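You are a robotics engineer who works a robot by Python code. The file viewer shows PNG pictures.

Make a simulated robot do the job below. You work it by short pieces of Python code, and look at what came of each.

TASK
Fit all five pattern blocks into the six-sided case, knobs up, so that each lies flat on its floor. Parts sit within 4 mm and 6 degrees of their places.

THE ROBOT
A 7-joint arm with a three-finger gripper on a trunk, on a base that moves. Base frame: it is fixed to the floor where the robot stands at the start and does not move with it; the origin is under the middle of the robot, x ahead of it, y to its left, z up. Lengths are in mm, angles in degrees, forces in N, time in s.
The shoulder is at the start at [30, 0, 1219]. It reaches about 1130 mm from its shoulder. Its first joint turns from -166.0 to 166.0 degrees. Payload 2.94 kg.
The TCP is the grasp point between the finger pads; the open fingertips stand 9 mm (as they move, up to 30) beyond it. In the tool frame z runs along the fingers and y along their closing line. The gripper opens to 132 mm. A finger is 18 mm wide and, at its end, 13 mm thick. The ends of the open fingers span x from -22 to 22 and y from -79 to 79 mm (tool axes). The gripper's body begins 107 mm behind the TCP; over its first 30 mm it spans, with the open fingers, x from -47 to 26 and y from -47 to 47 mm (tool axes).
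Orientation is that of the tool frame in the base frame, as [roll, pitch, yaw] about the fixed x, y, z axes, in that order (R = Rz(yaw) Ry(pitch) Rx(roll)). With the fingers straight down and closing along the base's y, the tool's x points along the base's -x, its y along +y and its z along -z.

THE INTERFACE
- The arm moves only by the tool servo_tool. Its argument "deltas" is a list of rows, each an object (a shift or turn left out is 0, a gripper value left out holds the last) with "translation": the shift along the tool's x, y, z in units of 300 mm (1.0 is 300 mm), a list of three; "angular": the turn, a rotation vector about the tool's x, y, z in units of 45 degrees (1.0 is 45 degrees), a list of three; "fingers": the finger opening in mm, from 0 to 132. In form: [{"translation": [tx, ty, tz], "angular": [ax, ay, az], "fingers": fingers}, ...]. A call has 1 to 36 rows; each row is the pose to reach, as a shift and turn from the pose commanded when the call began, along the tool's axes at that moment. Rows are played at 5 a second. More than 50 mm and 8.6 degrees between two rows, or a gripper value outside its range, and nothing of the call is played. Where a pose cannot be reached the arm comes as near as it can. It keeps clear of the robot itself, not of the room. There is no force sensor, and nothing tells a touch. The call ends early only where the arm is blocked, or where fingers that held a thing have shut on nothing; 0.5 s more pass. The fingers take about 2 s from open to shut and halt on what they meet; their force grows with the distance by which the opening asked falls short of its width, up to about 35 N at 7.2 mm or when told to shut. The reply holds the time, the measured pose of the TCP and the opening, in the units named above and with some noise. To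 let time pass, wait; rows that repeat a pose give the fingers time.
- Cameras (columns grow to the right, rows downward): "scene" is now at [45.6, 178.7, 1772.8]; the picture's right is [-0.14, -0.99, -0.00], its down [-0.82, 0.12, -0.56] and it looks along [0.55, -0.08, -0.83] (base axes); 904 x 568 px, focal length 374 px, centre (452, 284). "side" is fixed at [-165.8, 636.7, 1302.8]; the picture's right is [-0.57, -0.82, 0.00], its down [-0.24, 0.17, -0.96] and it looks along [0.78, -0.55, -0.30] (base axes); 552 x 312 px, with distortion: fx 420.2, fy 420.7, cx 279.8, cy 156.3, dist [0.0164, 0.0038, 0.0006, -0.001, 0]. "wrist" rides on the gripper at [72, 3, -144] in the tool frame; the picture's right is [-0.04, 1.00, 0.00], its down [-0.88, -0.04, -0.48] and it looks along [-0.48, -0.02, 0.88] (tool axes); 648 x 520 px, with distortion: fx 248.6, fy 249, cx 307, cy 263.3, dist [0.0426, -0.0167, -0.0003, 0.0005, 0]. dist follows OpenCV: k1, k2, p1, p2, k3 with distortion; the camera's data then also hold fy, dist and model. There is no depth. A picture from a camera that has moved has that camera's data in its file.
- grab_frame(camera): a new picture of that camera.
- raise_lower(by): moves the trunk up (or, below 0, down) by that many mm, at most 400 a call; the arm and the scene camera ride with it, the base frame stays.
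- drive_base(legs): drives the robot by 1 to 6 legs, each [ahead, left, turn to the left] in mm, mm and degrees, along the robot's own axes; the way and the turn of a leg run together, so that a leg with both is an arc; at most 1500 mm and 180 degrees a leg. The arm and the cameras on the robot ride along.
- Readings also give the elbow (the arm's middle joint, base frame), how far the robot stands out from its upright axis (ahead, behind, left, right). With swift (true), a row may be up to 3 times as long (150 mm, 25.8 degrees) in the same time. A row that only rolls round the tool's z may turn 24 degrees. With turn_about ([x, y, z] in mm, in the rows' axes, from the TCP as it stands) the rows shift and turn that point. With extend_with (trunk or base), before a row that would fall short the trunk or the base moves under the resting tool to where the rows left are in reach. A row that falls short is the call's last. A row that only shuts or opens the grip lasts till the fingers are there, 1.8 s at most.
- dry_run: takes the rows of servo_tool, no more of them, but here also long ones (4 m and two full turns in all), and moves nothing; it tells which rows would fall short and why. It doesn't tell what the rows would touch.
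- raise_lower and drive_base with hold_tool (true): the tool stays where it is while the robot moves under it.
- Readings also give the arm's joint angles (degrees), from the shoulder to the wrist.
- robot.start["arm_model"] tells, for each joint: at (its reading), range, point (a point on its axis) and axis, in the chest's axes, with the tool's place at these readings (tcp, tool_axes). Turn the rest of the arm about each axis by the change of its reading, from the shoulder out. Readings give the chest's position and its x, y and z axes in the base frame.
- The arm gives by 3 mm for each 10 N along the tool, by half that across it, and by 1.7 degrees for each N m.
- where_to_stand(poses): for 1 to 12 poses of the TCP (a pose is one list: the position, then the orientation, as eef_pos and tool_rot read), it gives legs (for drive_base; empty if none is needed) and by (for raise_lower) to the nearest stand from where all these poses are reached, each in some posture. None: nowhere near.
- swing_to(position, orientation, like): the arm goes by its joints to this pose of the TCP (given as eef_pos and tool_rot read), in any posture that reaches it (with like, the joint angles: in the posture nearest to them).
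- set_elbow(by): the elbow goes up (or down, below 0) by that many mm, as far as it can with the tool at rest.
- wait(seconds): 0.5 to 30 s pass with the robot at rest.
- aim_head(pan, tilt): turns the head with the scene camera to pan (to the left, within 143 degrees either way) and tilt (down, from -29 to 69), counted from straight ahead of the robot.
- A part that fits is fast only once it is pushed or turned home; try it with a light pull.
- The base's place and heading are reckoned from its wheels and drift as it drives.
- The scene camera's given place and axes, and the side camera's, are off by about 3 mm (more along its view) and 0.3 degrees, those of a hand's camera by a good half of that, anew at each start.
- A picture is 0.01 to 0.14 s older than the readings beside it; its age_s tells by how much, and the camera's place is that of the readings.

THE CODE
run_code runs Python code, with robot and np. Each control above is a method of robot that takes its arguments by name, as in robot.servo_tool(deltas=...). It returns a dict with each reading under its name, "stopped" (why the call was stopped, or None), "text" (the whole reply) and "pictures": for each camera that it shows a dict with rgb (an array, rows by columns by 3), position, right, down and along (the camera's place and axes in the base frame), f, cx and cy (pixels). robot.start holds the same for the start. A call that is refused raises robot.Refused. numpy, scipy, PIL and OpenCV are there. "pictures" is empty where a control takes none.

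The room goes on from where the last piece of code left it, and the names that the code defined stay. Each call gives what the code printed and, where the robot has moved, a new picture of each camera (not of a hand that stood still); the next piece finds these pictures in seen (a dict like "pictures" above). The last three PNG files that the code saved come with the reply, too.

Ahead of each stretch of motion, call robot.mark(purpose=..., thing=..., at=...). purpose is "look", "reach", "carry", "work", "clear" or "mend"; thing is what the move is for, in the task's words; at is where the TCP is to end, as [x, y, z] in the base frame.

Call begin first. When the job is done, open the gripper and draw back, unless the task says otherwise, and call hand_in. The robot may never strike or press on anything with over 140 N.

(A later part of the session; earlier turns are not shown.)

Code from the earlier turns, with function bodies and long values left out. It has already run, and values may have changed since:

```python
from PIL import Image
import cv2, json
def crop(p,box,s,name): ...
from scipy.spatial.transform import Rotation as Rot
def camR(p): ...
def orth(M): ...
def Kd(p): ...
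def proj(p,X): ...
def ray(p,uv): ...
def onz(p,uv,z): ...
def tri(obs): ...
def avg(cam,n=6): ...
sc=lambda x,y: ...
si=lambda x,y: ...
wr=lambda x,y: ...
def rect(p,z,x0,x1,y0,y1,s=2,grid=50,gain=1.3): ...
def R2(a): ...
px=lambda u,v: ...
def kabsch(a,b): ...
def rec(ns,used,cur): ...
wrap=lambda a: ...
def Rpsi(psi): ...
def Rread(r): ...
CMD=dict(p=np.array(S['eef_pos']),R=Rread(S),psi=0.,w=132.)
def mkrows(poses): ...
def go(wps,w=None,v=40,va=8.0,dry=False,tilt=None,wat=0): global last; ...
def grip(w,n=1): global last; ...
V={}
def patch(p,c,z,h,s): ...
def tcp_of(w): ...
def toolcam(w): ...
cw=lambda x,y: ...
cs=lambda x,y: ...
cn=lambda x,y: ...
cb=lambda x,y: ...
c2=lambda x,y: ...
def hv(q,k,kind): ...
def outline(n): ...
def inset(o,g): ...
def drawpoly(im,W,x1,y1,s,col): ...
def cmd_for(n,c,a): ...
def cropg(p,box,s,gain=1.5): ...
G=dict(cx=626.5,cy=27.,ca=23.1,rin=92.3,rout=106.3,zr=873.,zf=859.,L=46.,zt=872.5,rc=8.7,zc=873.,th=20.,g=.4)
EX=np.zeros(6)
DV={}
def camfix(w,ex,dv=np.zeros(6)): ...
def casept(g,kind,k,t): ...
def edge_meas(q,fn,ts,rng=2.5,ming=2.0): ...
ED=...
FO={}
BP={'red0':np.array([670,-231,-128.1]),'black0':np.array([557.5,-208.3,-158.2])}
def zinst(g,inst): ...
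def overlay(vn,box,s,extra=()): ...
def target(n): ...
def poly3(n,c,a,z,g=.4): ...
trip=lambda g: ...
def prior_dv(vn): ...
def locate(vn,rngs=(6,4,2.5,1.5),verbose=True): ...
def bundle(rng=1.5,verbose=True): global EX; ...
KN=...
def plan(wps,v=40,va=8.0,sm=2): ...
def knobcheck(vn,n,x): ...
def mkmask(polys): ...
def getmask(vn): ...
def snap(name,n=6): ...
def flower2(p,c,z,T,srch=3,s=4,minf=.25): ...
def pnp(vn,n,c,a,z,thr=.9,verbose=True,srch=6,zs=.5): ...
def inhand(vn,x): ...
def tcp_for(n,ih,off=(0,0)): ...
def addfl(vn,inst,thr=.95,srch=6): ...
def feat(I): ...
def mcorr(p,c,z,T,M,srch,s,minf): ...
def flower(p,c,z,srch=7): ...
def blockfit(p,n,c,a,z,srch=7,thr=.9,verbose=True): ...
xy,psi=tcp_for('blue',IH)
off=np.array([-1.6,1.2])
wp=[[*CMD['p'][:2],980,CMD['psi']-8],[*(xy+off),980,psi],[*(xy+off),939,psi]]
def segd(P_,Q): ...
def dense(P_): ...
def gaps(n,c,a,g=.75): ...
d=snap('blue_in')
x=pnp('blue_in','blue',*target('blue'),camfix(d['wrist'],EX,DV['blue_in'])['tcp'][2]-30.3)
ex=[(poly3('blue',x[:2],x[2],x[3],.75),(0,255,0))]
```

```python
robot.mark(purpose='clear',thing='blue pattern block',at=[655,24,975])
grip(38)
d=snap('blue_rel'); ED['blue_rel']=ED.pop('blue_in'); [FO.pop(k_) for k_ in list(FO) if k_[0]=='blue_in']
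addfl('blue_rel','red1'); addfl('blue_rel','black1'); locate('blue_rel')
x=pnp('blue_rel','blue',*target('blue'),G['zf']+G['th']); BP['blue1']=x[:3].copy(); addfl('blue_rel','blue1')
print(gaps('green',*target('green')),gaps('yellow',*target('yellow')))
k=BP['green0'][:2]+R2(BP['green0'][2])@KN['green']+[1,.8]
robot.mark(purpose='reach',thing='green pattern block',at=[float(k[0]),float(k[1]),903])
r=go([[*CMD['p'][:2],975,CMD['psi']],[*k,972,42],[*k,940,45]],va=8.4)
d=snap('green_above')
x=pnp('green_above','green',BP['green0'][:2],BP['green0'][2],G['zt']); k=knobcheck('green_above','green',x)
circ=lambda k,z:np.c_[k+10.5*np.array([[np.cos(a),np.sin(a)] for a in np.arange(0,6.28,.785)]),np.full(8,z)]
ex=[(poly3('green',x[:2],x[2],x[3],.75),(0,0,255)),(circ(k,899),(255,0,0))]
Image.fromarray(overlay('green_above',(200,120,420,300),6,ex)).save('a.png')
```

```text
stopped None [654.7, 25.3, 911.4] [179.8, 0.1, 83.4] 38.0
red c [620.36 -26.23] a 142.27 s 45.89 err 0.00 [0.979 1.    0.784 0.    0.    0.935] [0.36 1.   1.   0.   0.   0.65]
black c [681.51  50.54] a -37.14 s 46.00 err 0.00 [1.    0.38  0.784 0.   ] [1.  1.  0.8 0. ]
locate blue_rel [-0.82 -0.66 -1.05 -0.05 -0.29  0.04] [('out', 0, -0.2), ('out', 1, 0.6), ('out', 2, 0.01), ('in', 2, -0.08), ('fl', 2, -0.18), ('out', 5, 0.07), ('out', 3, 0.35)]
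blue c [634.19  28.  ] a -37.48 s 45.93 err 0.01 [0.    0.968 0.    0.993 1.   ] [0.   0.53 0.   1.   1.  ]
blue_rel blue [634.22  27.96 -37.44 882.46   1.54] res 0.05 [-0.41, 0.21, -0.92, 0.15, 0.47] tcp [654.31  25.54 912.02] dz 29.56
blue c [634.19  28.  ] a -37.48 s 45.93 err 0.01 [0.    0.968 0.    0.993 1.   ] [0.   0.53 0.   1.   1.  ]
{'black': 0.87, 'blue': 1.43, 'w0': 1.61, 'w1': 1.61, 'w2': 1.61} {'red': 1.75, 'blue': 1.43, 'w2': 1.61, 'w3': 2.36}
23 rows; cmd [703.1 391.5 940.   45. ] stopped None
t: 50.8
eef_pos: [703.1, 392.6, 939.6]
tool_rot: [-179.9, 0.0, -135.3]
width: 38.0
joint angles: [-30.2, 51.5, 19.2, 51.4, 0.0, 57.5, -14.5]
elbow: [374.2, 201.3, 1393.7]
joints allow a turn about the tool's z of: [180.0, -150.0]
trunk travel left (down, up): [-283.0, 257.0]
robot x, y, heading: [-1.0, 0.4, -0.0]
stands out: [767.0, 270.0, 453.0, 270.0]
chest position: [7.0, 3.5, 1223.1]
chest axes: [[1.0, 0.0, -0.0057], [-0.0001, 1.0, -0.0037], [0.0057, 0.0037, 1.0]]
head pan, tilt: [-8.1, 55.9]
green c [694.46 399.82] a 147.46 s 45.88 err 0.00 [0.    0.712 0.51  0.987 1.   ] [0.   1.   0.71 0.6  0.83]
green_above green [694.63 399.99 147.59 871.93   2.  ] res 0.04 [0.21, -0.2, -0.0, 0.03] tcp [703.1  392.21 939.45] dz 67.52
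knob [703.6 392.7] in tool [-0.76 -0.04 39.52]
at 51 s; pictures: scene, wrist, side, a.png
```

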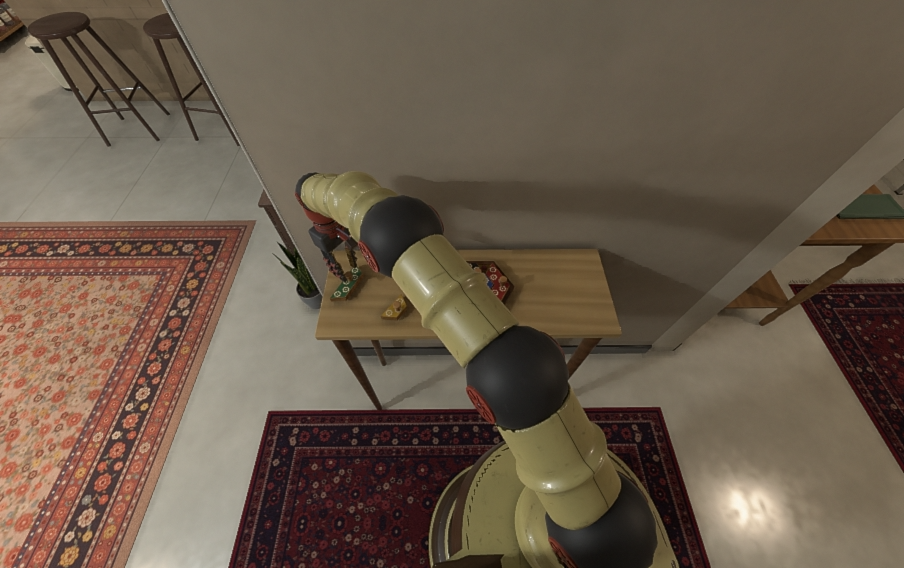

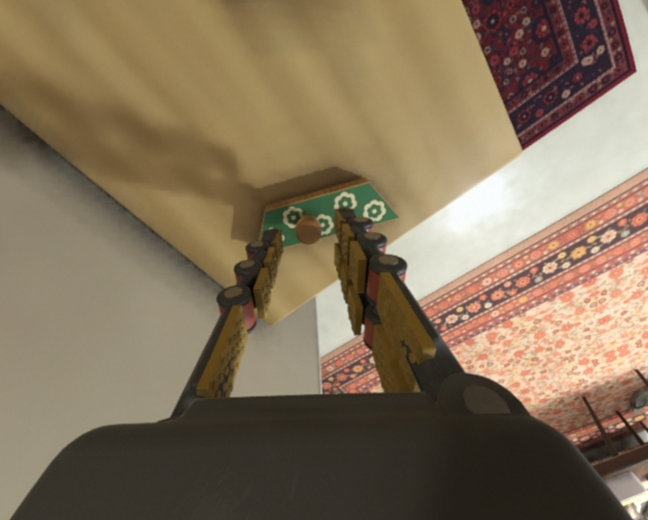

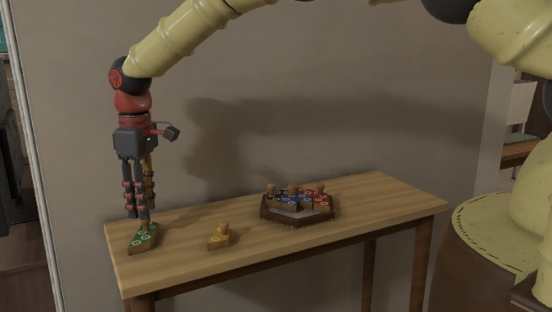

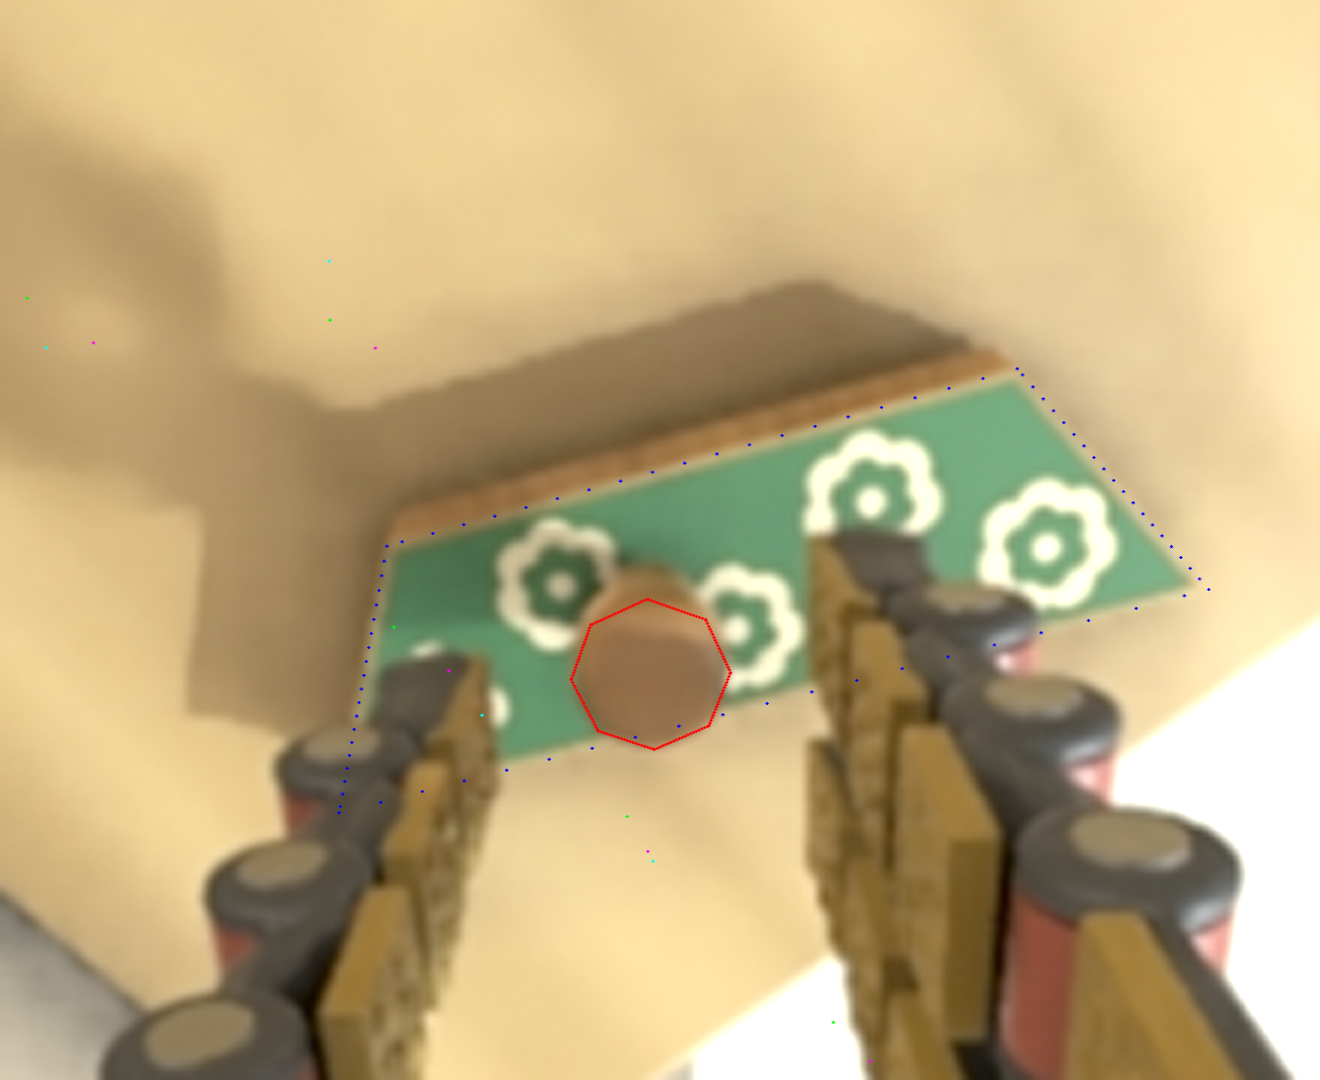

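```python
r=go([[k[0]+.2,k[1]-.6,903,45]],v=18)
d=snap('green_pre'); x=pnp('green_pre','green',x[:2],x[2],G['zt']); k=knobcheck('green_pre','green',x)
assert np.linalg.norm(k-camfix(d['wrist'],EX,DV['green_pre'])['tcp'][:2])<2.5
grip(12)
d=snap('green_grip')
x=pnp('green_grip','green',x[:2],x[2],G['zt']); knobcheck('green_grip','green',x)
IH=inhand('green_grip',x); print(IH)
xy,psi=tcp_for('green',IH); print(xy,psi)
ex=[(poly3('green',x[:2],x[2],x[3],.75),(0,0,255)),(poly3('green',x[:2],x[2],x[3]-20,.75),(255,0,0))]
Image.fromarray(overlay('green_grip',(220,150,440,300),7,ex)).save('a.png')
```

```text
7 rows; cmd [703.8 392.1 903.   45. ] stopped None
t: 52.4
eef_pos: [703.5, 392.3, 903.6]
tool_rot: [-179.9, 0.0, -135.3]
width: 38.0
joint angles: [-30.2, 54.1, 19.9, 50.4, 0.0, 55.1, -14.5]
elbow: [384.5, 205.0, 1370.7]
joints allow a turn about the tool's z of: [180.0, -150.0]
trunk travel left (down, up): [-283.0, 257.0]
robot x, y, heading: [-1.0, 0.4, -0.0]
stands out: [767.0, 270.0, 453.0, 270.0]
chest position: [7.1, 3.4, 1223.1]
chest axes: [[1.0, 0.0, -0.0058], [0.0, 1.0, -0.0036], [0.0058, 0.0036, 1.0]]
head pan, tilt: [-8.1, 55.9]
green c [694.8  399.78] a 147.54 s 45.98 err 0.00 [0.    0.972 0.    0.    1.   ] [0.   0.47 0.   0.   0.76]
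green_pre green [694.81 399.75 147.43 872.2    1.74] res 0.06 [-0.02, -0.17, 0.1, -0.15] tcp [703.15 392.3  903.27] dz 31.07
knob [703.8 392.4] in tool [-0.55 -0.35  3.07]
stopped None [703.6, 391.9, 903.2] [180.0, 0.0, -134.8] 19.6
green c [693.91 399.88] a 147.46 s 46.06 err 0.00 [0.    0.    0.    0.992 1.   ] [0.   0.   0.   0.52 1.  ]
green_grip green [693.82 399.9  147.31 872.08   1.8 ] res 0.05 [0.12, 0.13, 0.02, -0.13] tcp [702.71 392.04 903.34] dz 31.25
knob [702.8 392.6] in tool [-0.44  0.33  3.25]
{'c': array([ 0.61793093, 11.84934612, 31.25578054]), 'a': np.float64(102.09450413832735)}
[593.93725253  79.34584826] -79.73802108647844
Traceback (most recent call last):
  File "code36", line 11, in <module>
    Image.fromarray(overlay('green_grip',(220,150,440,300),7,ex)).save('a.png')
                    ~~~~~~~^^^^^^^^^^^^^^^^^^^^^^^^^^^^^^^^^^^^^
  File "code15", line 92, in overlay
    for kind,col in(('in',(0,255,0)),('out',(0,255,255)),('fl',(255,0,255))): ln(casept(G,kind,k,t),col)
                                                                              ~~^^^^^^^^^^^^^^^^^^^^^^^^
  File "code15", line 89, in ln
    for a in u[::2]: cv2.circle(im,(int(a[0]*16),int(a[1]*16)),14,col,-1,cv2.LINE_AA,4)
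                     ~~~~~~~~~~^^^^^^^^^^^^^^^^^^^^^^^^^^^^^^^^^^^^^^^^^^^^^^^^^^^^^^^^
cv2.error: OpenCV(4.12.0) :-1: error: (-5:Bad argument) in function 'circle'
> Overload resolution failed:
>  - Can't parse 'center'. Sequence item with index 1 has a wrong type
>  - Can't parse 'center'. Sequence item with index 1 has a wrong type
at 54 s; pictures: scene, wrist, side
```

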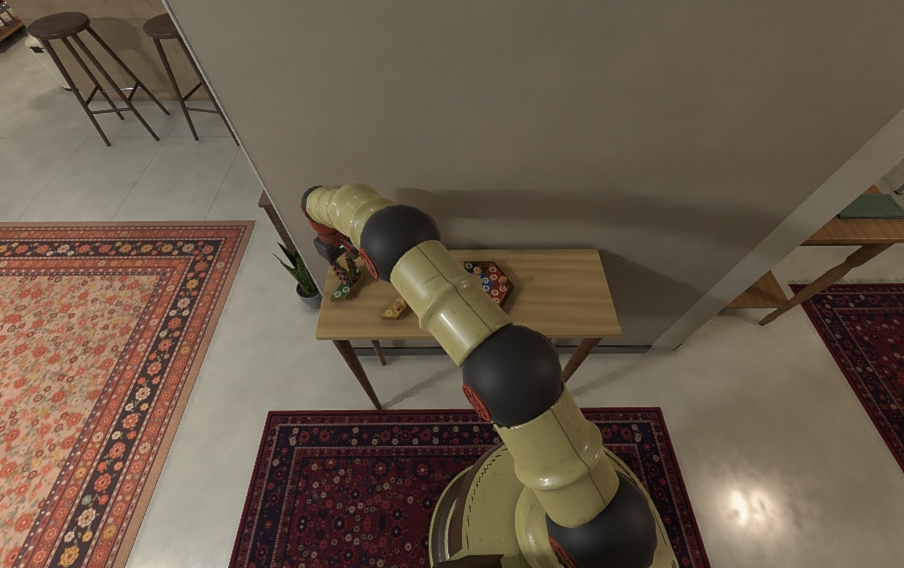

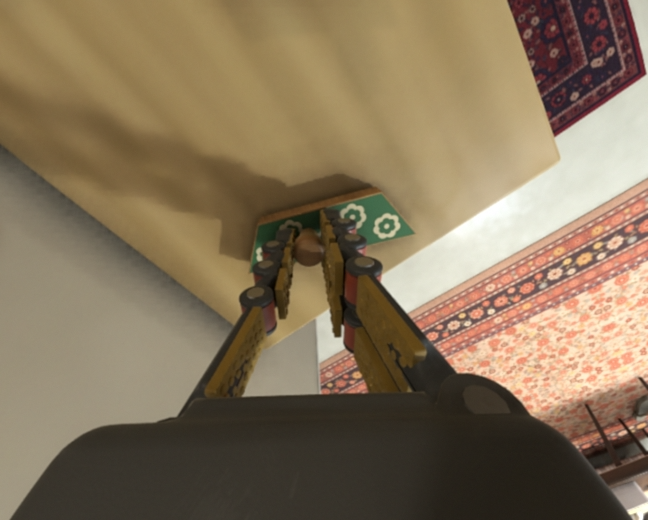

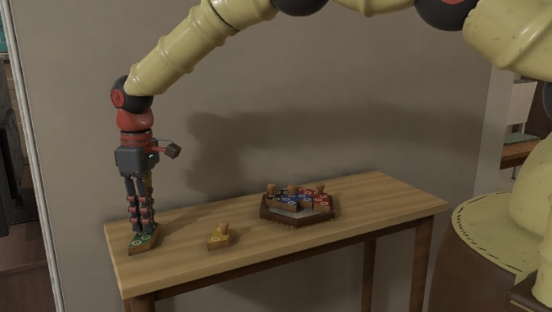

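```python
xy=xy+[.1,-.1]
wp=[[*CMD['p'][:2],978,CMD['psi']-4],[*xy,978,psi],[*xy,939,psi]]
robot.mark(purpose='carry',thing='green pattern block',at=[*map(float,xy),914])
r=go(wp,v=34,va=8.4)
d=snap('green_h')
for i_n in('red1','black1','blue1'): addfl('green_h',i_n)
Image.fromarray(overlay('green_h',(170,120,490,380),5)).save('a.png'); crop(d['side'],(240,150,350,235),10,'b.png')
```

```text
22 rows; cmd [594.   79.2 939.  -79.7] stopped None
t: 59.0
eef_pos: [594.1, 78.2, 939.9]
tool_rot: [179.7, 0.1, 100.5]
width: 19.6
joint angles: [-7.9, 20.3, 36.4, 87.6, 0.0, 35.1, 87.5]
elbow: [314.1, 40.5, 1516.2]
joints allow a turn about the tool's z of: [80.0, -260.0]
trunk travel left (down, up): [-283.0, 257.0]
robot x, y, heading: [-1.0, 0.4, -0.0]
stands out: [650.0, 270.0, 276.0, 270.0]
chest position: [5.7, 0.8, 1222.7]
chest axes: [[1.0, 0.0, -0.0051], [0.0, 1.0, -0.0015], [0.0051, 0.0015, 1.0]]
head pan, tilt: [-8.1, 55.9]
red c [619.52 -26.14] a 142.47 s 46.00 err 0.00 [0.    0.    0.364 1.    0.802 0.   ] [0.   0.   0.65 1.   0.53 0.  ]
black c [680.89  50.24] a -37.14 s 46.00 err 0.00 [0.355 0.426 1.    0.   ] [0.97 1.   1.   0.  ]
blue c [634.13  27.68] a -37.44 s 46.00 err 0.00 [1. 0. 0. 0. 0.] [0.81 0.   0.   0.   0.  ]
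at 59 s; pictures: scene, wrist, side, a.png, b.png
```

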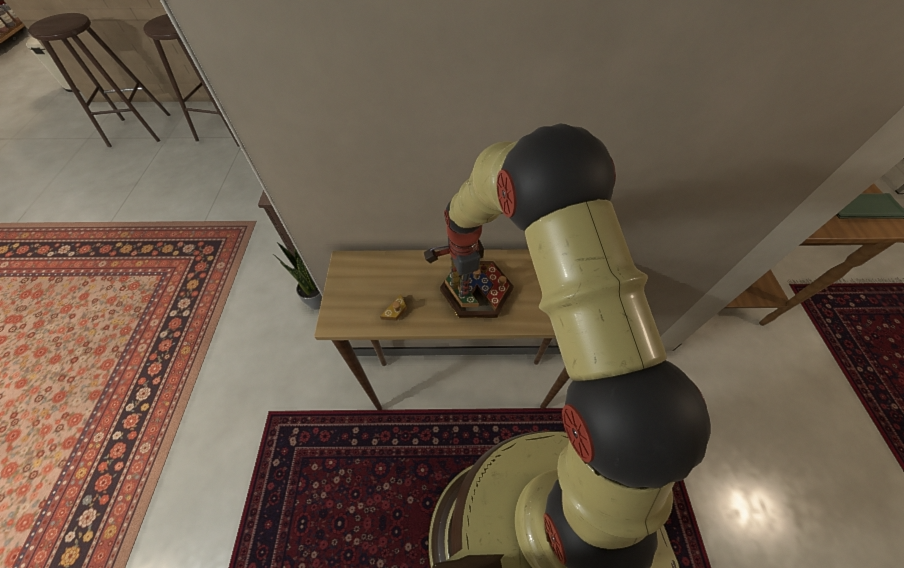

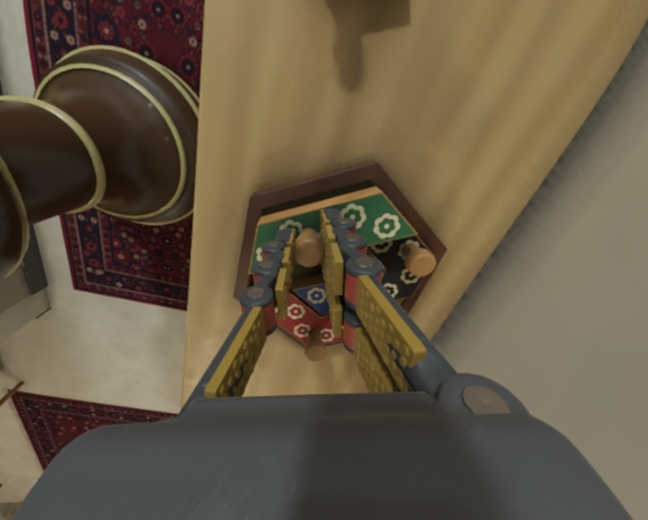

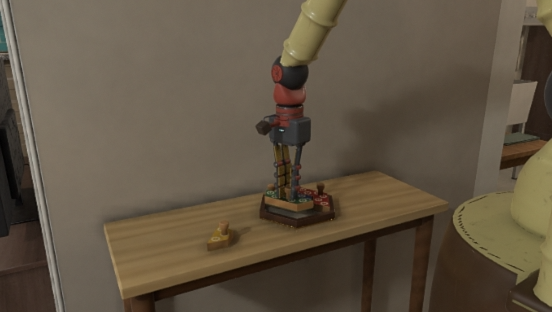

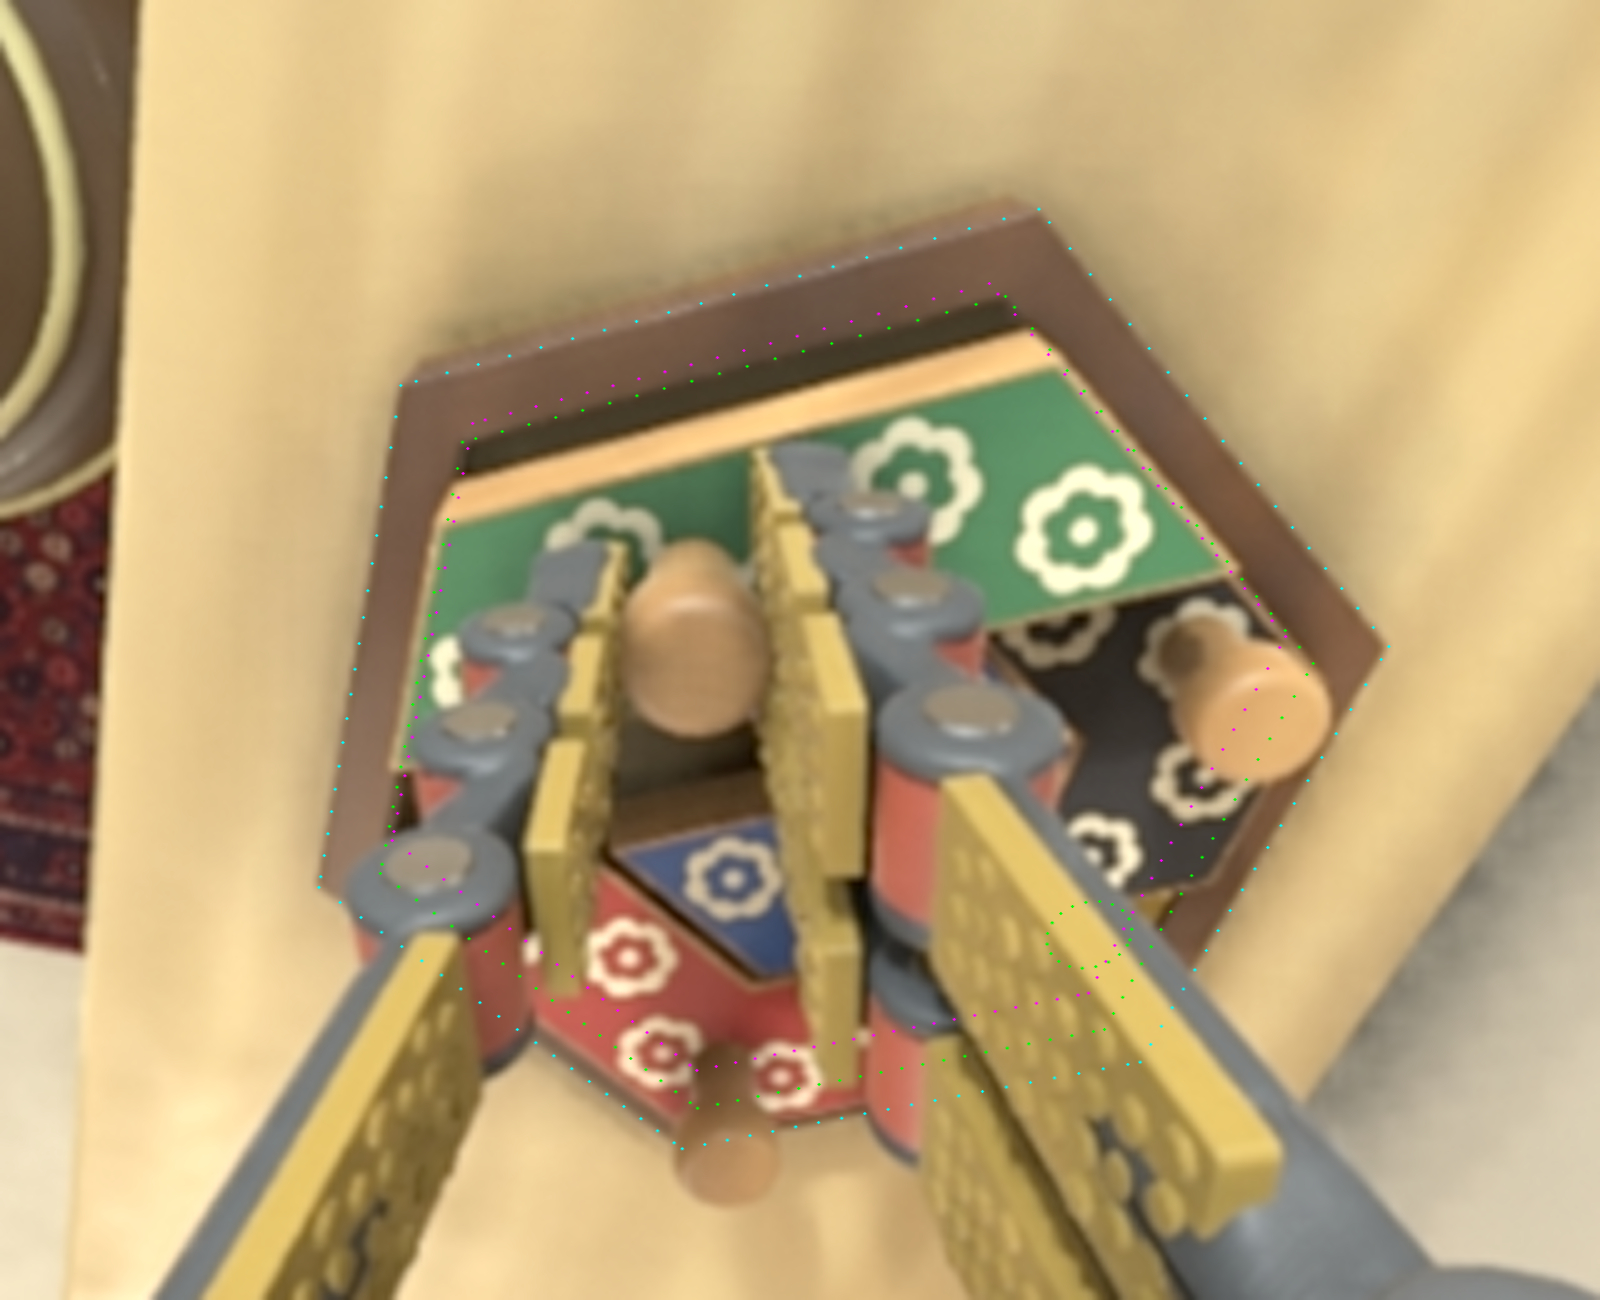

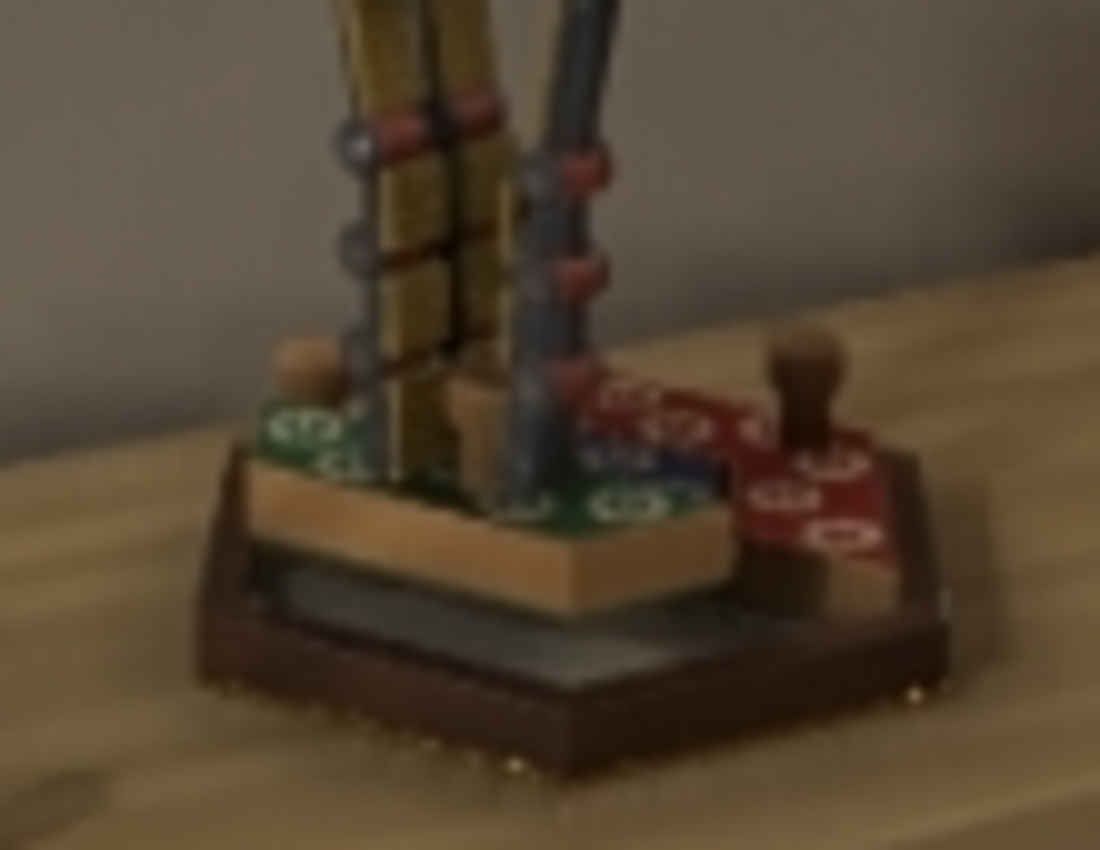

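```python
def fullmask(vn,held=None):
    q=camfix(V[vn]['wrist'],EX,DV[vn]); m=getmask(vn); m=np.ones((520,648),np.float32) if m is None else m.copy()
    an=np.arange(0,6.28,.3); ring=np.c_[np.cos(an),np.sin(an)]
    for inst in BP:
        if inst[-1]=='1':
            k=BP[inst][:2]+R2(BP[inst][2])@KN[inst[:-1]]; z=G['zf']+G['th']
            X=np.vstack([np.c_[k+r_*ring,np.full(len(an),z+h)] for r_,h in((8.5,0),(11.5,22),(11.5,30))])
            u=proj(q,X)
            if np.abs(u).max()<2000: cv2.fillConvexPoly(m,cv2.convexHull(np.int32(np.round(u))),0)
    if held:
        n,x=held; X=np.vstack([poly3(n,x[:2],x[2],x[3],-.5),poly3(n,x[:2],x[2],x[3]-21,-.5)])
        cv2.fillConvexPoly(m,cv2.convexHull(np.int32(np.round(proj(q,X)))),0)
    return m
def measure(vn,n,dz,eds):
    ED[vn]=eds; w=V[vn]['wrist']; w['mask']=getmask(vn)
    x=pnp(vn,n,*target(n),camfix(w,EX,DV[vn])['tcp'][2]-dz,verbose=False)
    w['mask']=fullmask(vn,(n,x))
    for inst in BP:
        FO.pop((vn,inst),None)
        if inst[-1]=='1': addfl(vn,inst)
    locate(vn); w['mask']=getmask(vn)
    x=pnp(vn,n,*target(n),camfix(w,EX,DV[vn])['tcp'][2]-dz)
    tc,ta=target(n); print('off',np.round(x[:2]-tc,2),round(wrap(x[2]-ta),2),gaps(n,x[:2],x[2]))
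    print('tcp_for',tcp_for(n,inhand(vn,x)),'cmd_for',cmd_for(n,x[:2],x[2]),'cmd',CMD['p'],CMD['psi'])
    return x
EG=[('out',0,.05,.95),('out',2,.05,.95),('in',1,.05,.95),('out',5,.05,.6),('out',3,.65,.9)]
x=measure('green_h','green',31.2,EG)
ex=[(poly3('green',x[:2],x[2],x[3],.75),(0,0,255)),(poly3('green',x[:2],x[2],x[3]-21,.75),(255,0,0))]
Image.fromarray(overlay('green_h',(220,150,460,330),7,ex)).save('a.png')
```

```text
red c [619.73 -26.19] a 142.47 s 46.00 err 0.00 [0.    0.    0.797 1.    0.808 0.   ] [0.   0.   0.28 0.79 0.55 0.  ]
black c [680.98  50.35] a -37.28 s 45.94 err 0.00 [0.971 0.    1.    0.   ] [0.38 0.   0.51 0.  ]
blue c [634.13  27.68] a -37.44 s 46.00 err 0.00 [1. 0. 0. 0. 0.] [0.81 0.   0.   0.   0.  ]
locate green_h [ 0.29 -0.43 -0.09 -0.09 -0.03 -0.  ] [('out', 0, 0.03), ('out', 2, -0.13), ('in', 1, -0.08), ('out', 5, 0.13), ('out', 3, 0.25)]
green c [606.09  81.45] a 22.69 s 46.25 err 0.00 [0.    0.    0.    0.988 1.   ] [0.   0.   0.   0.51 1.  ]
green_h green [606.28  81.69  22.38 907.67   1.71] res 0.11 [0.13, 0.14, -0.49] tcp [594.49  78.83 939.06] dz 31.39
off [ 0.8  -0.42] -0.18 {'black': -0.04, 'blue': 0.67, 'w0': 1.47, 'w1': 2.16, 'w2': 2.3}
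tcp_for (array([593.87859285,  79.2540052 ]), np.float64(-79.51307379508056)) cmd_for (array([593.24719388,  79.62488593]), np.float64(-79.56107223955864)) cmd [594.03725253  79.24584826 939.        ] -79.73802108647844
at 59 s; pictures: a.png
```

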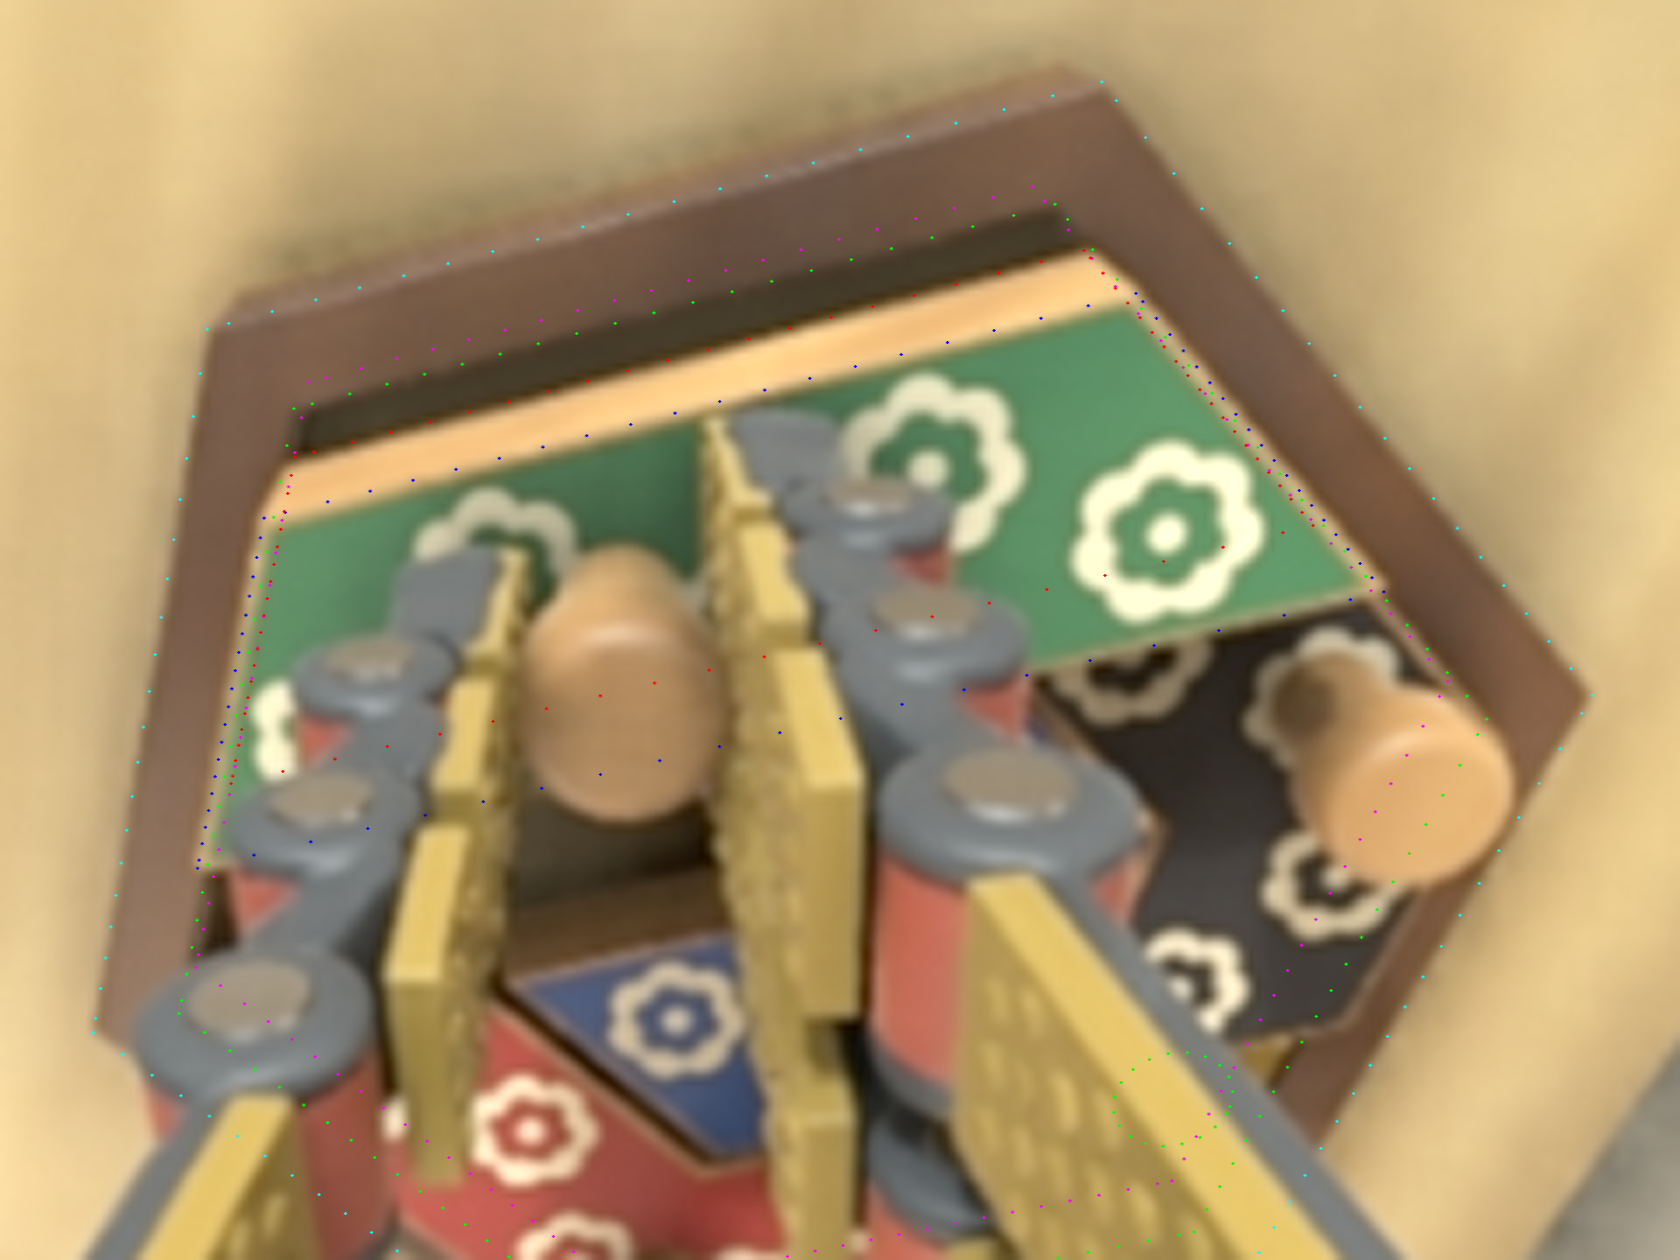

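```python
r=go([[593.0,80.9,937,-79.45],[593.0,80.9,932,-79.45],[593.4,79.8,928,-79.45]],v=3)
d=snap('green_h2'); x=measure('green_h2','green',31.2,EG)
crop(d['side'],(240,150,350,235),10,'b.png')
```

```text
6 rows; cmd [593.4  79.8 928.  -79.4] stopped None
t: 60.5
eef_pos: [593.3, 82.1, 928.3]
tool_rot: [179.7, 0.1, 100.5]
width: 19.6
joint angles: [-8.1, 21.1, 36.9, 87.4, 0.0, 34.0, 87.7]
elbow: [318.2, 42.2, 1509.0]
joints allow a turn about the tool's z of: [80.0, -260.0]
trunk travel left (down, up): [-283.0, 257.0]
robot x, y, heading: [-1.0, 0.4, -0.0]
stands out: [649.0, 270.0, 276.0, 270.0]
chest position: [5.8, 0.8, 1222.7]
chest axes: [[1.0, 0.0, -0.0051], [0.0, 1.0, -0.0016], [0.0051, 0.0016, 1.0]]
head pan, tilt: [-8.1, 55.9]
red c [619.96 -25.54] a 142.47 s 46.00 err 0.00 [0.    0.    0.6   1.    0.805 0.   ] [0.   0.   0.48 0.78 0.68 0.  ]
black c [681.26  51.1 ] a -37.14 s 46.00 err 0.00 [1.   0.   0.92 0.  ] [0.75 0.   0.43 0.  ]
blue c [634.34  28.25] a -37.44 s 46.00 err 0.00 [1. 0. 0. 0. 0.] [0.77 0.   0.   0.   0.  ]
locate green_h2 [ 0.58  0.23 -0.79 -0.73 -0.29 -0.01] [('out', 0, -0.2), ('out', 2, -0.27), ('in', 1, 0.48), ('out', 5, 0.16), ('out', 3, 0.08)]
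green c [604.25  84.28] a 22.63 s 46.32 err 0.00 [0.    0.    0.    0.991 1.   ] [0.   0.   0.   0.51 1.  ]
green_h2 green [604.48  84.55  22.35 895.78   1.72] res 0.13 [0.23, 0.12, -0.5] tcp [592.62  82.   927.11] dz 31.33
off [-1.    2.44] -0.21 {'black': 3.26, 'blue': 3.98, 'w0': 0.3, 'w1': -1.2, 'w2': 0.12}
tcp_for (array([593.91468819,  79.18242448]), np.float64(-79.45031770385621)) cmd_for (array([594.41679884,  77.31553467]), np.float64(-79.23857236271682)) cmd [593.4  79.8 928. ] -79.45
at 61 s; pictures: scene, wrist, side, b.png
```

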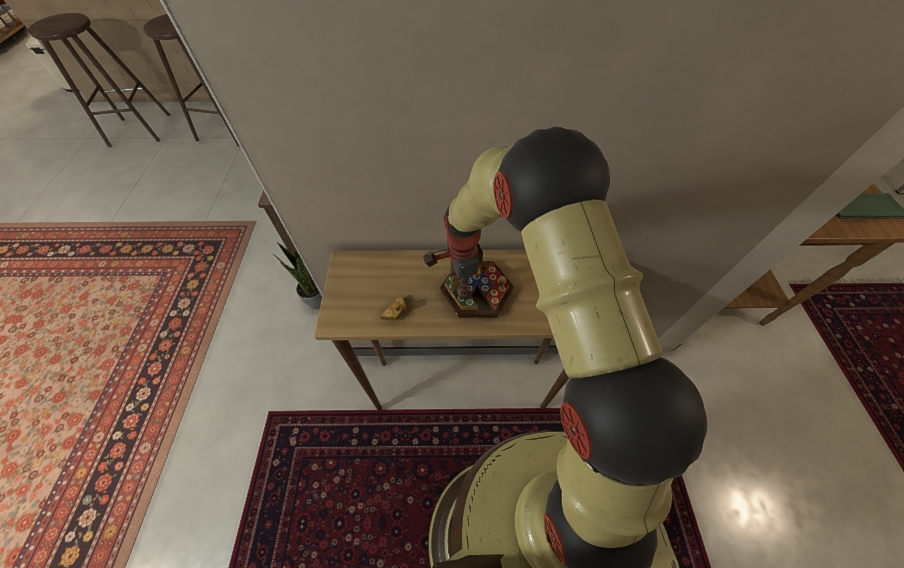

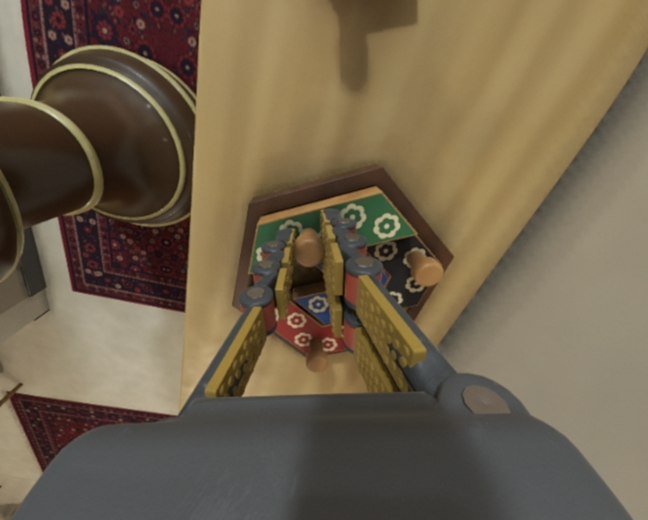

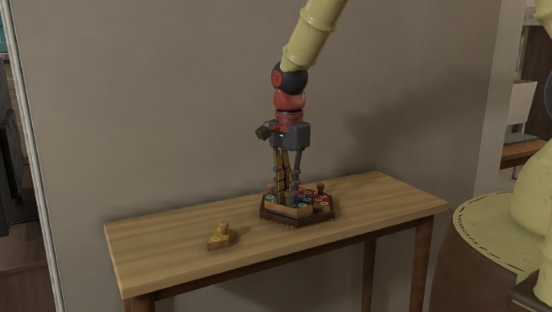

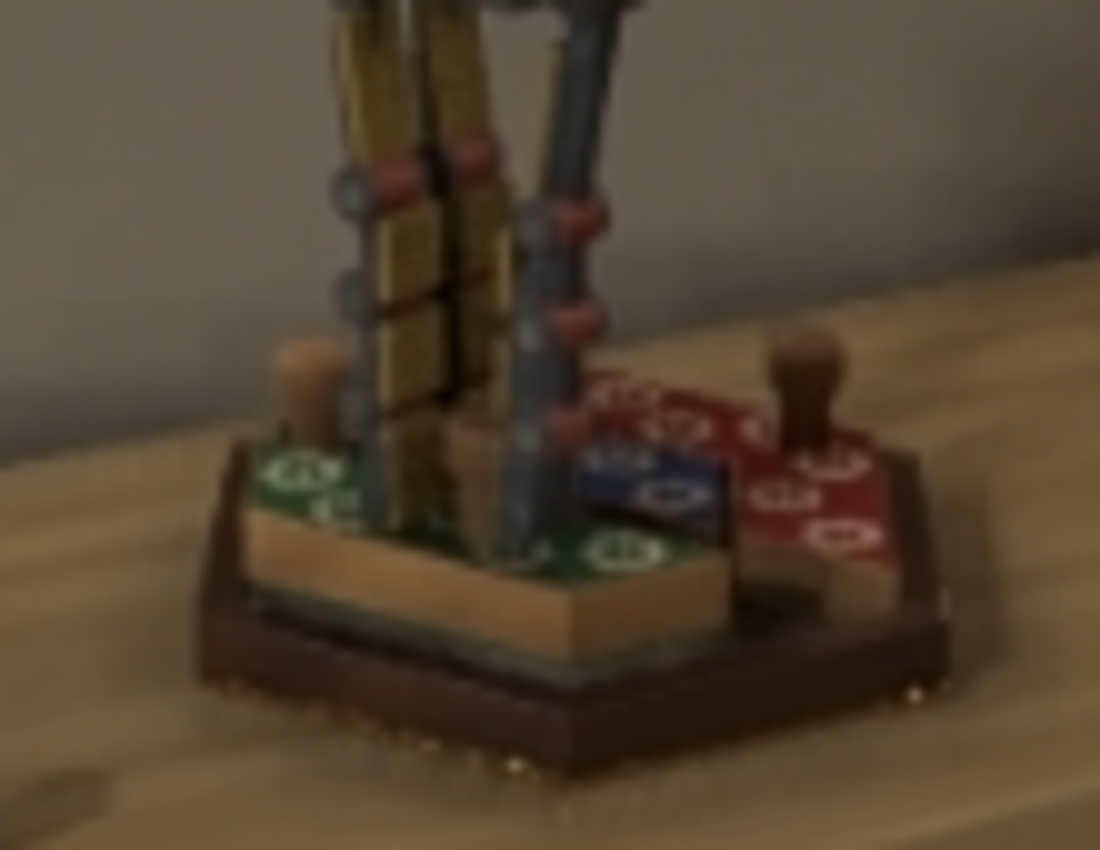

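```python
print(prior_dv('green_h2'),tcp_of(d['wrist'])[0],Rot.from_matrix(tcp_of(d['wrist'])[1]).as_euler('xyz',degrees=True))
EG=[('out',0,.05,.95),('out',2,.05,.95),('out',5,.3,.6),('out',3,.6,.9)]
DV['green_h2']=prior_dv('green_h2'); x=measure('green_h2','green',31.2,EG)
ex=[(poly3('green',x[:2],x[2],x[3],.75),(0,0,255)),(poly3('green',x[:2],x[2],x[3]-21,.75),(255,0,0))]
Image.fromarray(overlay('green_h2',(220,150,460,370),7,ex)).save('a.png')
```

```text
[ 0.87715192 -0.54677878  0.17030189 -0.08178714 -0.03737881 -0.02564878] [592.03427212  81.77016817 927.89454716] [ 1.79743619e+02 -7.44782523e-02  1.00551307e+02]
red c [619.96 -25.54] a 142.47 s 46.00 err 0.00 [0.    0.    0.6   1.    0.805 0.   ] [0.   0.   0.48 0.78 0.68 0.  ]
black c [681.26  51.1 ] a -37.14 s 46.00 err 0.00 [1.   0.   0.92 0.  ] [0.75 0.   0.43 0.  ]
blue c [634.34  28.25] a -37.44 s 46.00 err 0.00 [1. 0. 0. 0. 0.] [0.77 0.   0.   0.   0.  ]
locate green_h2 [ 0.91 -0.77  0.17 -0.14 -0.1   0.01] [('out', 0, -0.02), ('out', 2, -0.11), ('out', 5, 0.16), ('out', 3, 0.21)]
green c [604.53  83.59] a 22.71 s 46.25 err 0.00 [0.    0.    0.    0.988 1.   ] [0.   0.   0.   0.52 1.  ]
green_h2 green [604.72  83.82  22.43 896.7    1.72] res 0.11 [0.19, 0.13, -0.45] tcp [592.95  81.   928.06] dz 31.37
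off [-0.76  1.71] -0.12 {'black': 2.6, 'blue': 3.25, 'w0': 0.72, 'w1': -0.36, 'w2': 0.53}
tcp_for (array([593.89575158,  79.25309923]), np.float64(-79.51793145304445)) cmd_for (array([594.16800201,  78.06160932]), np.float64(-79.32718805339208)) cmd [593.4  79.8 928. ] -79.45
at 61 s; pictures: a.png
```

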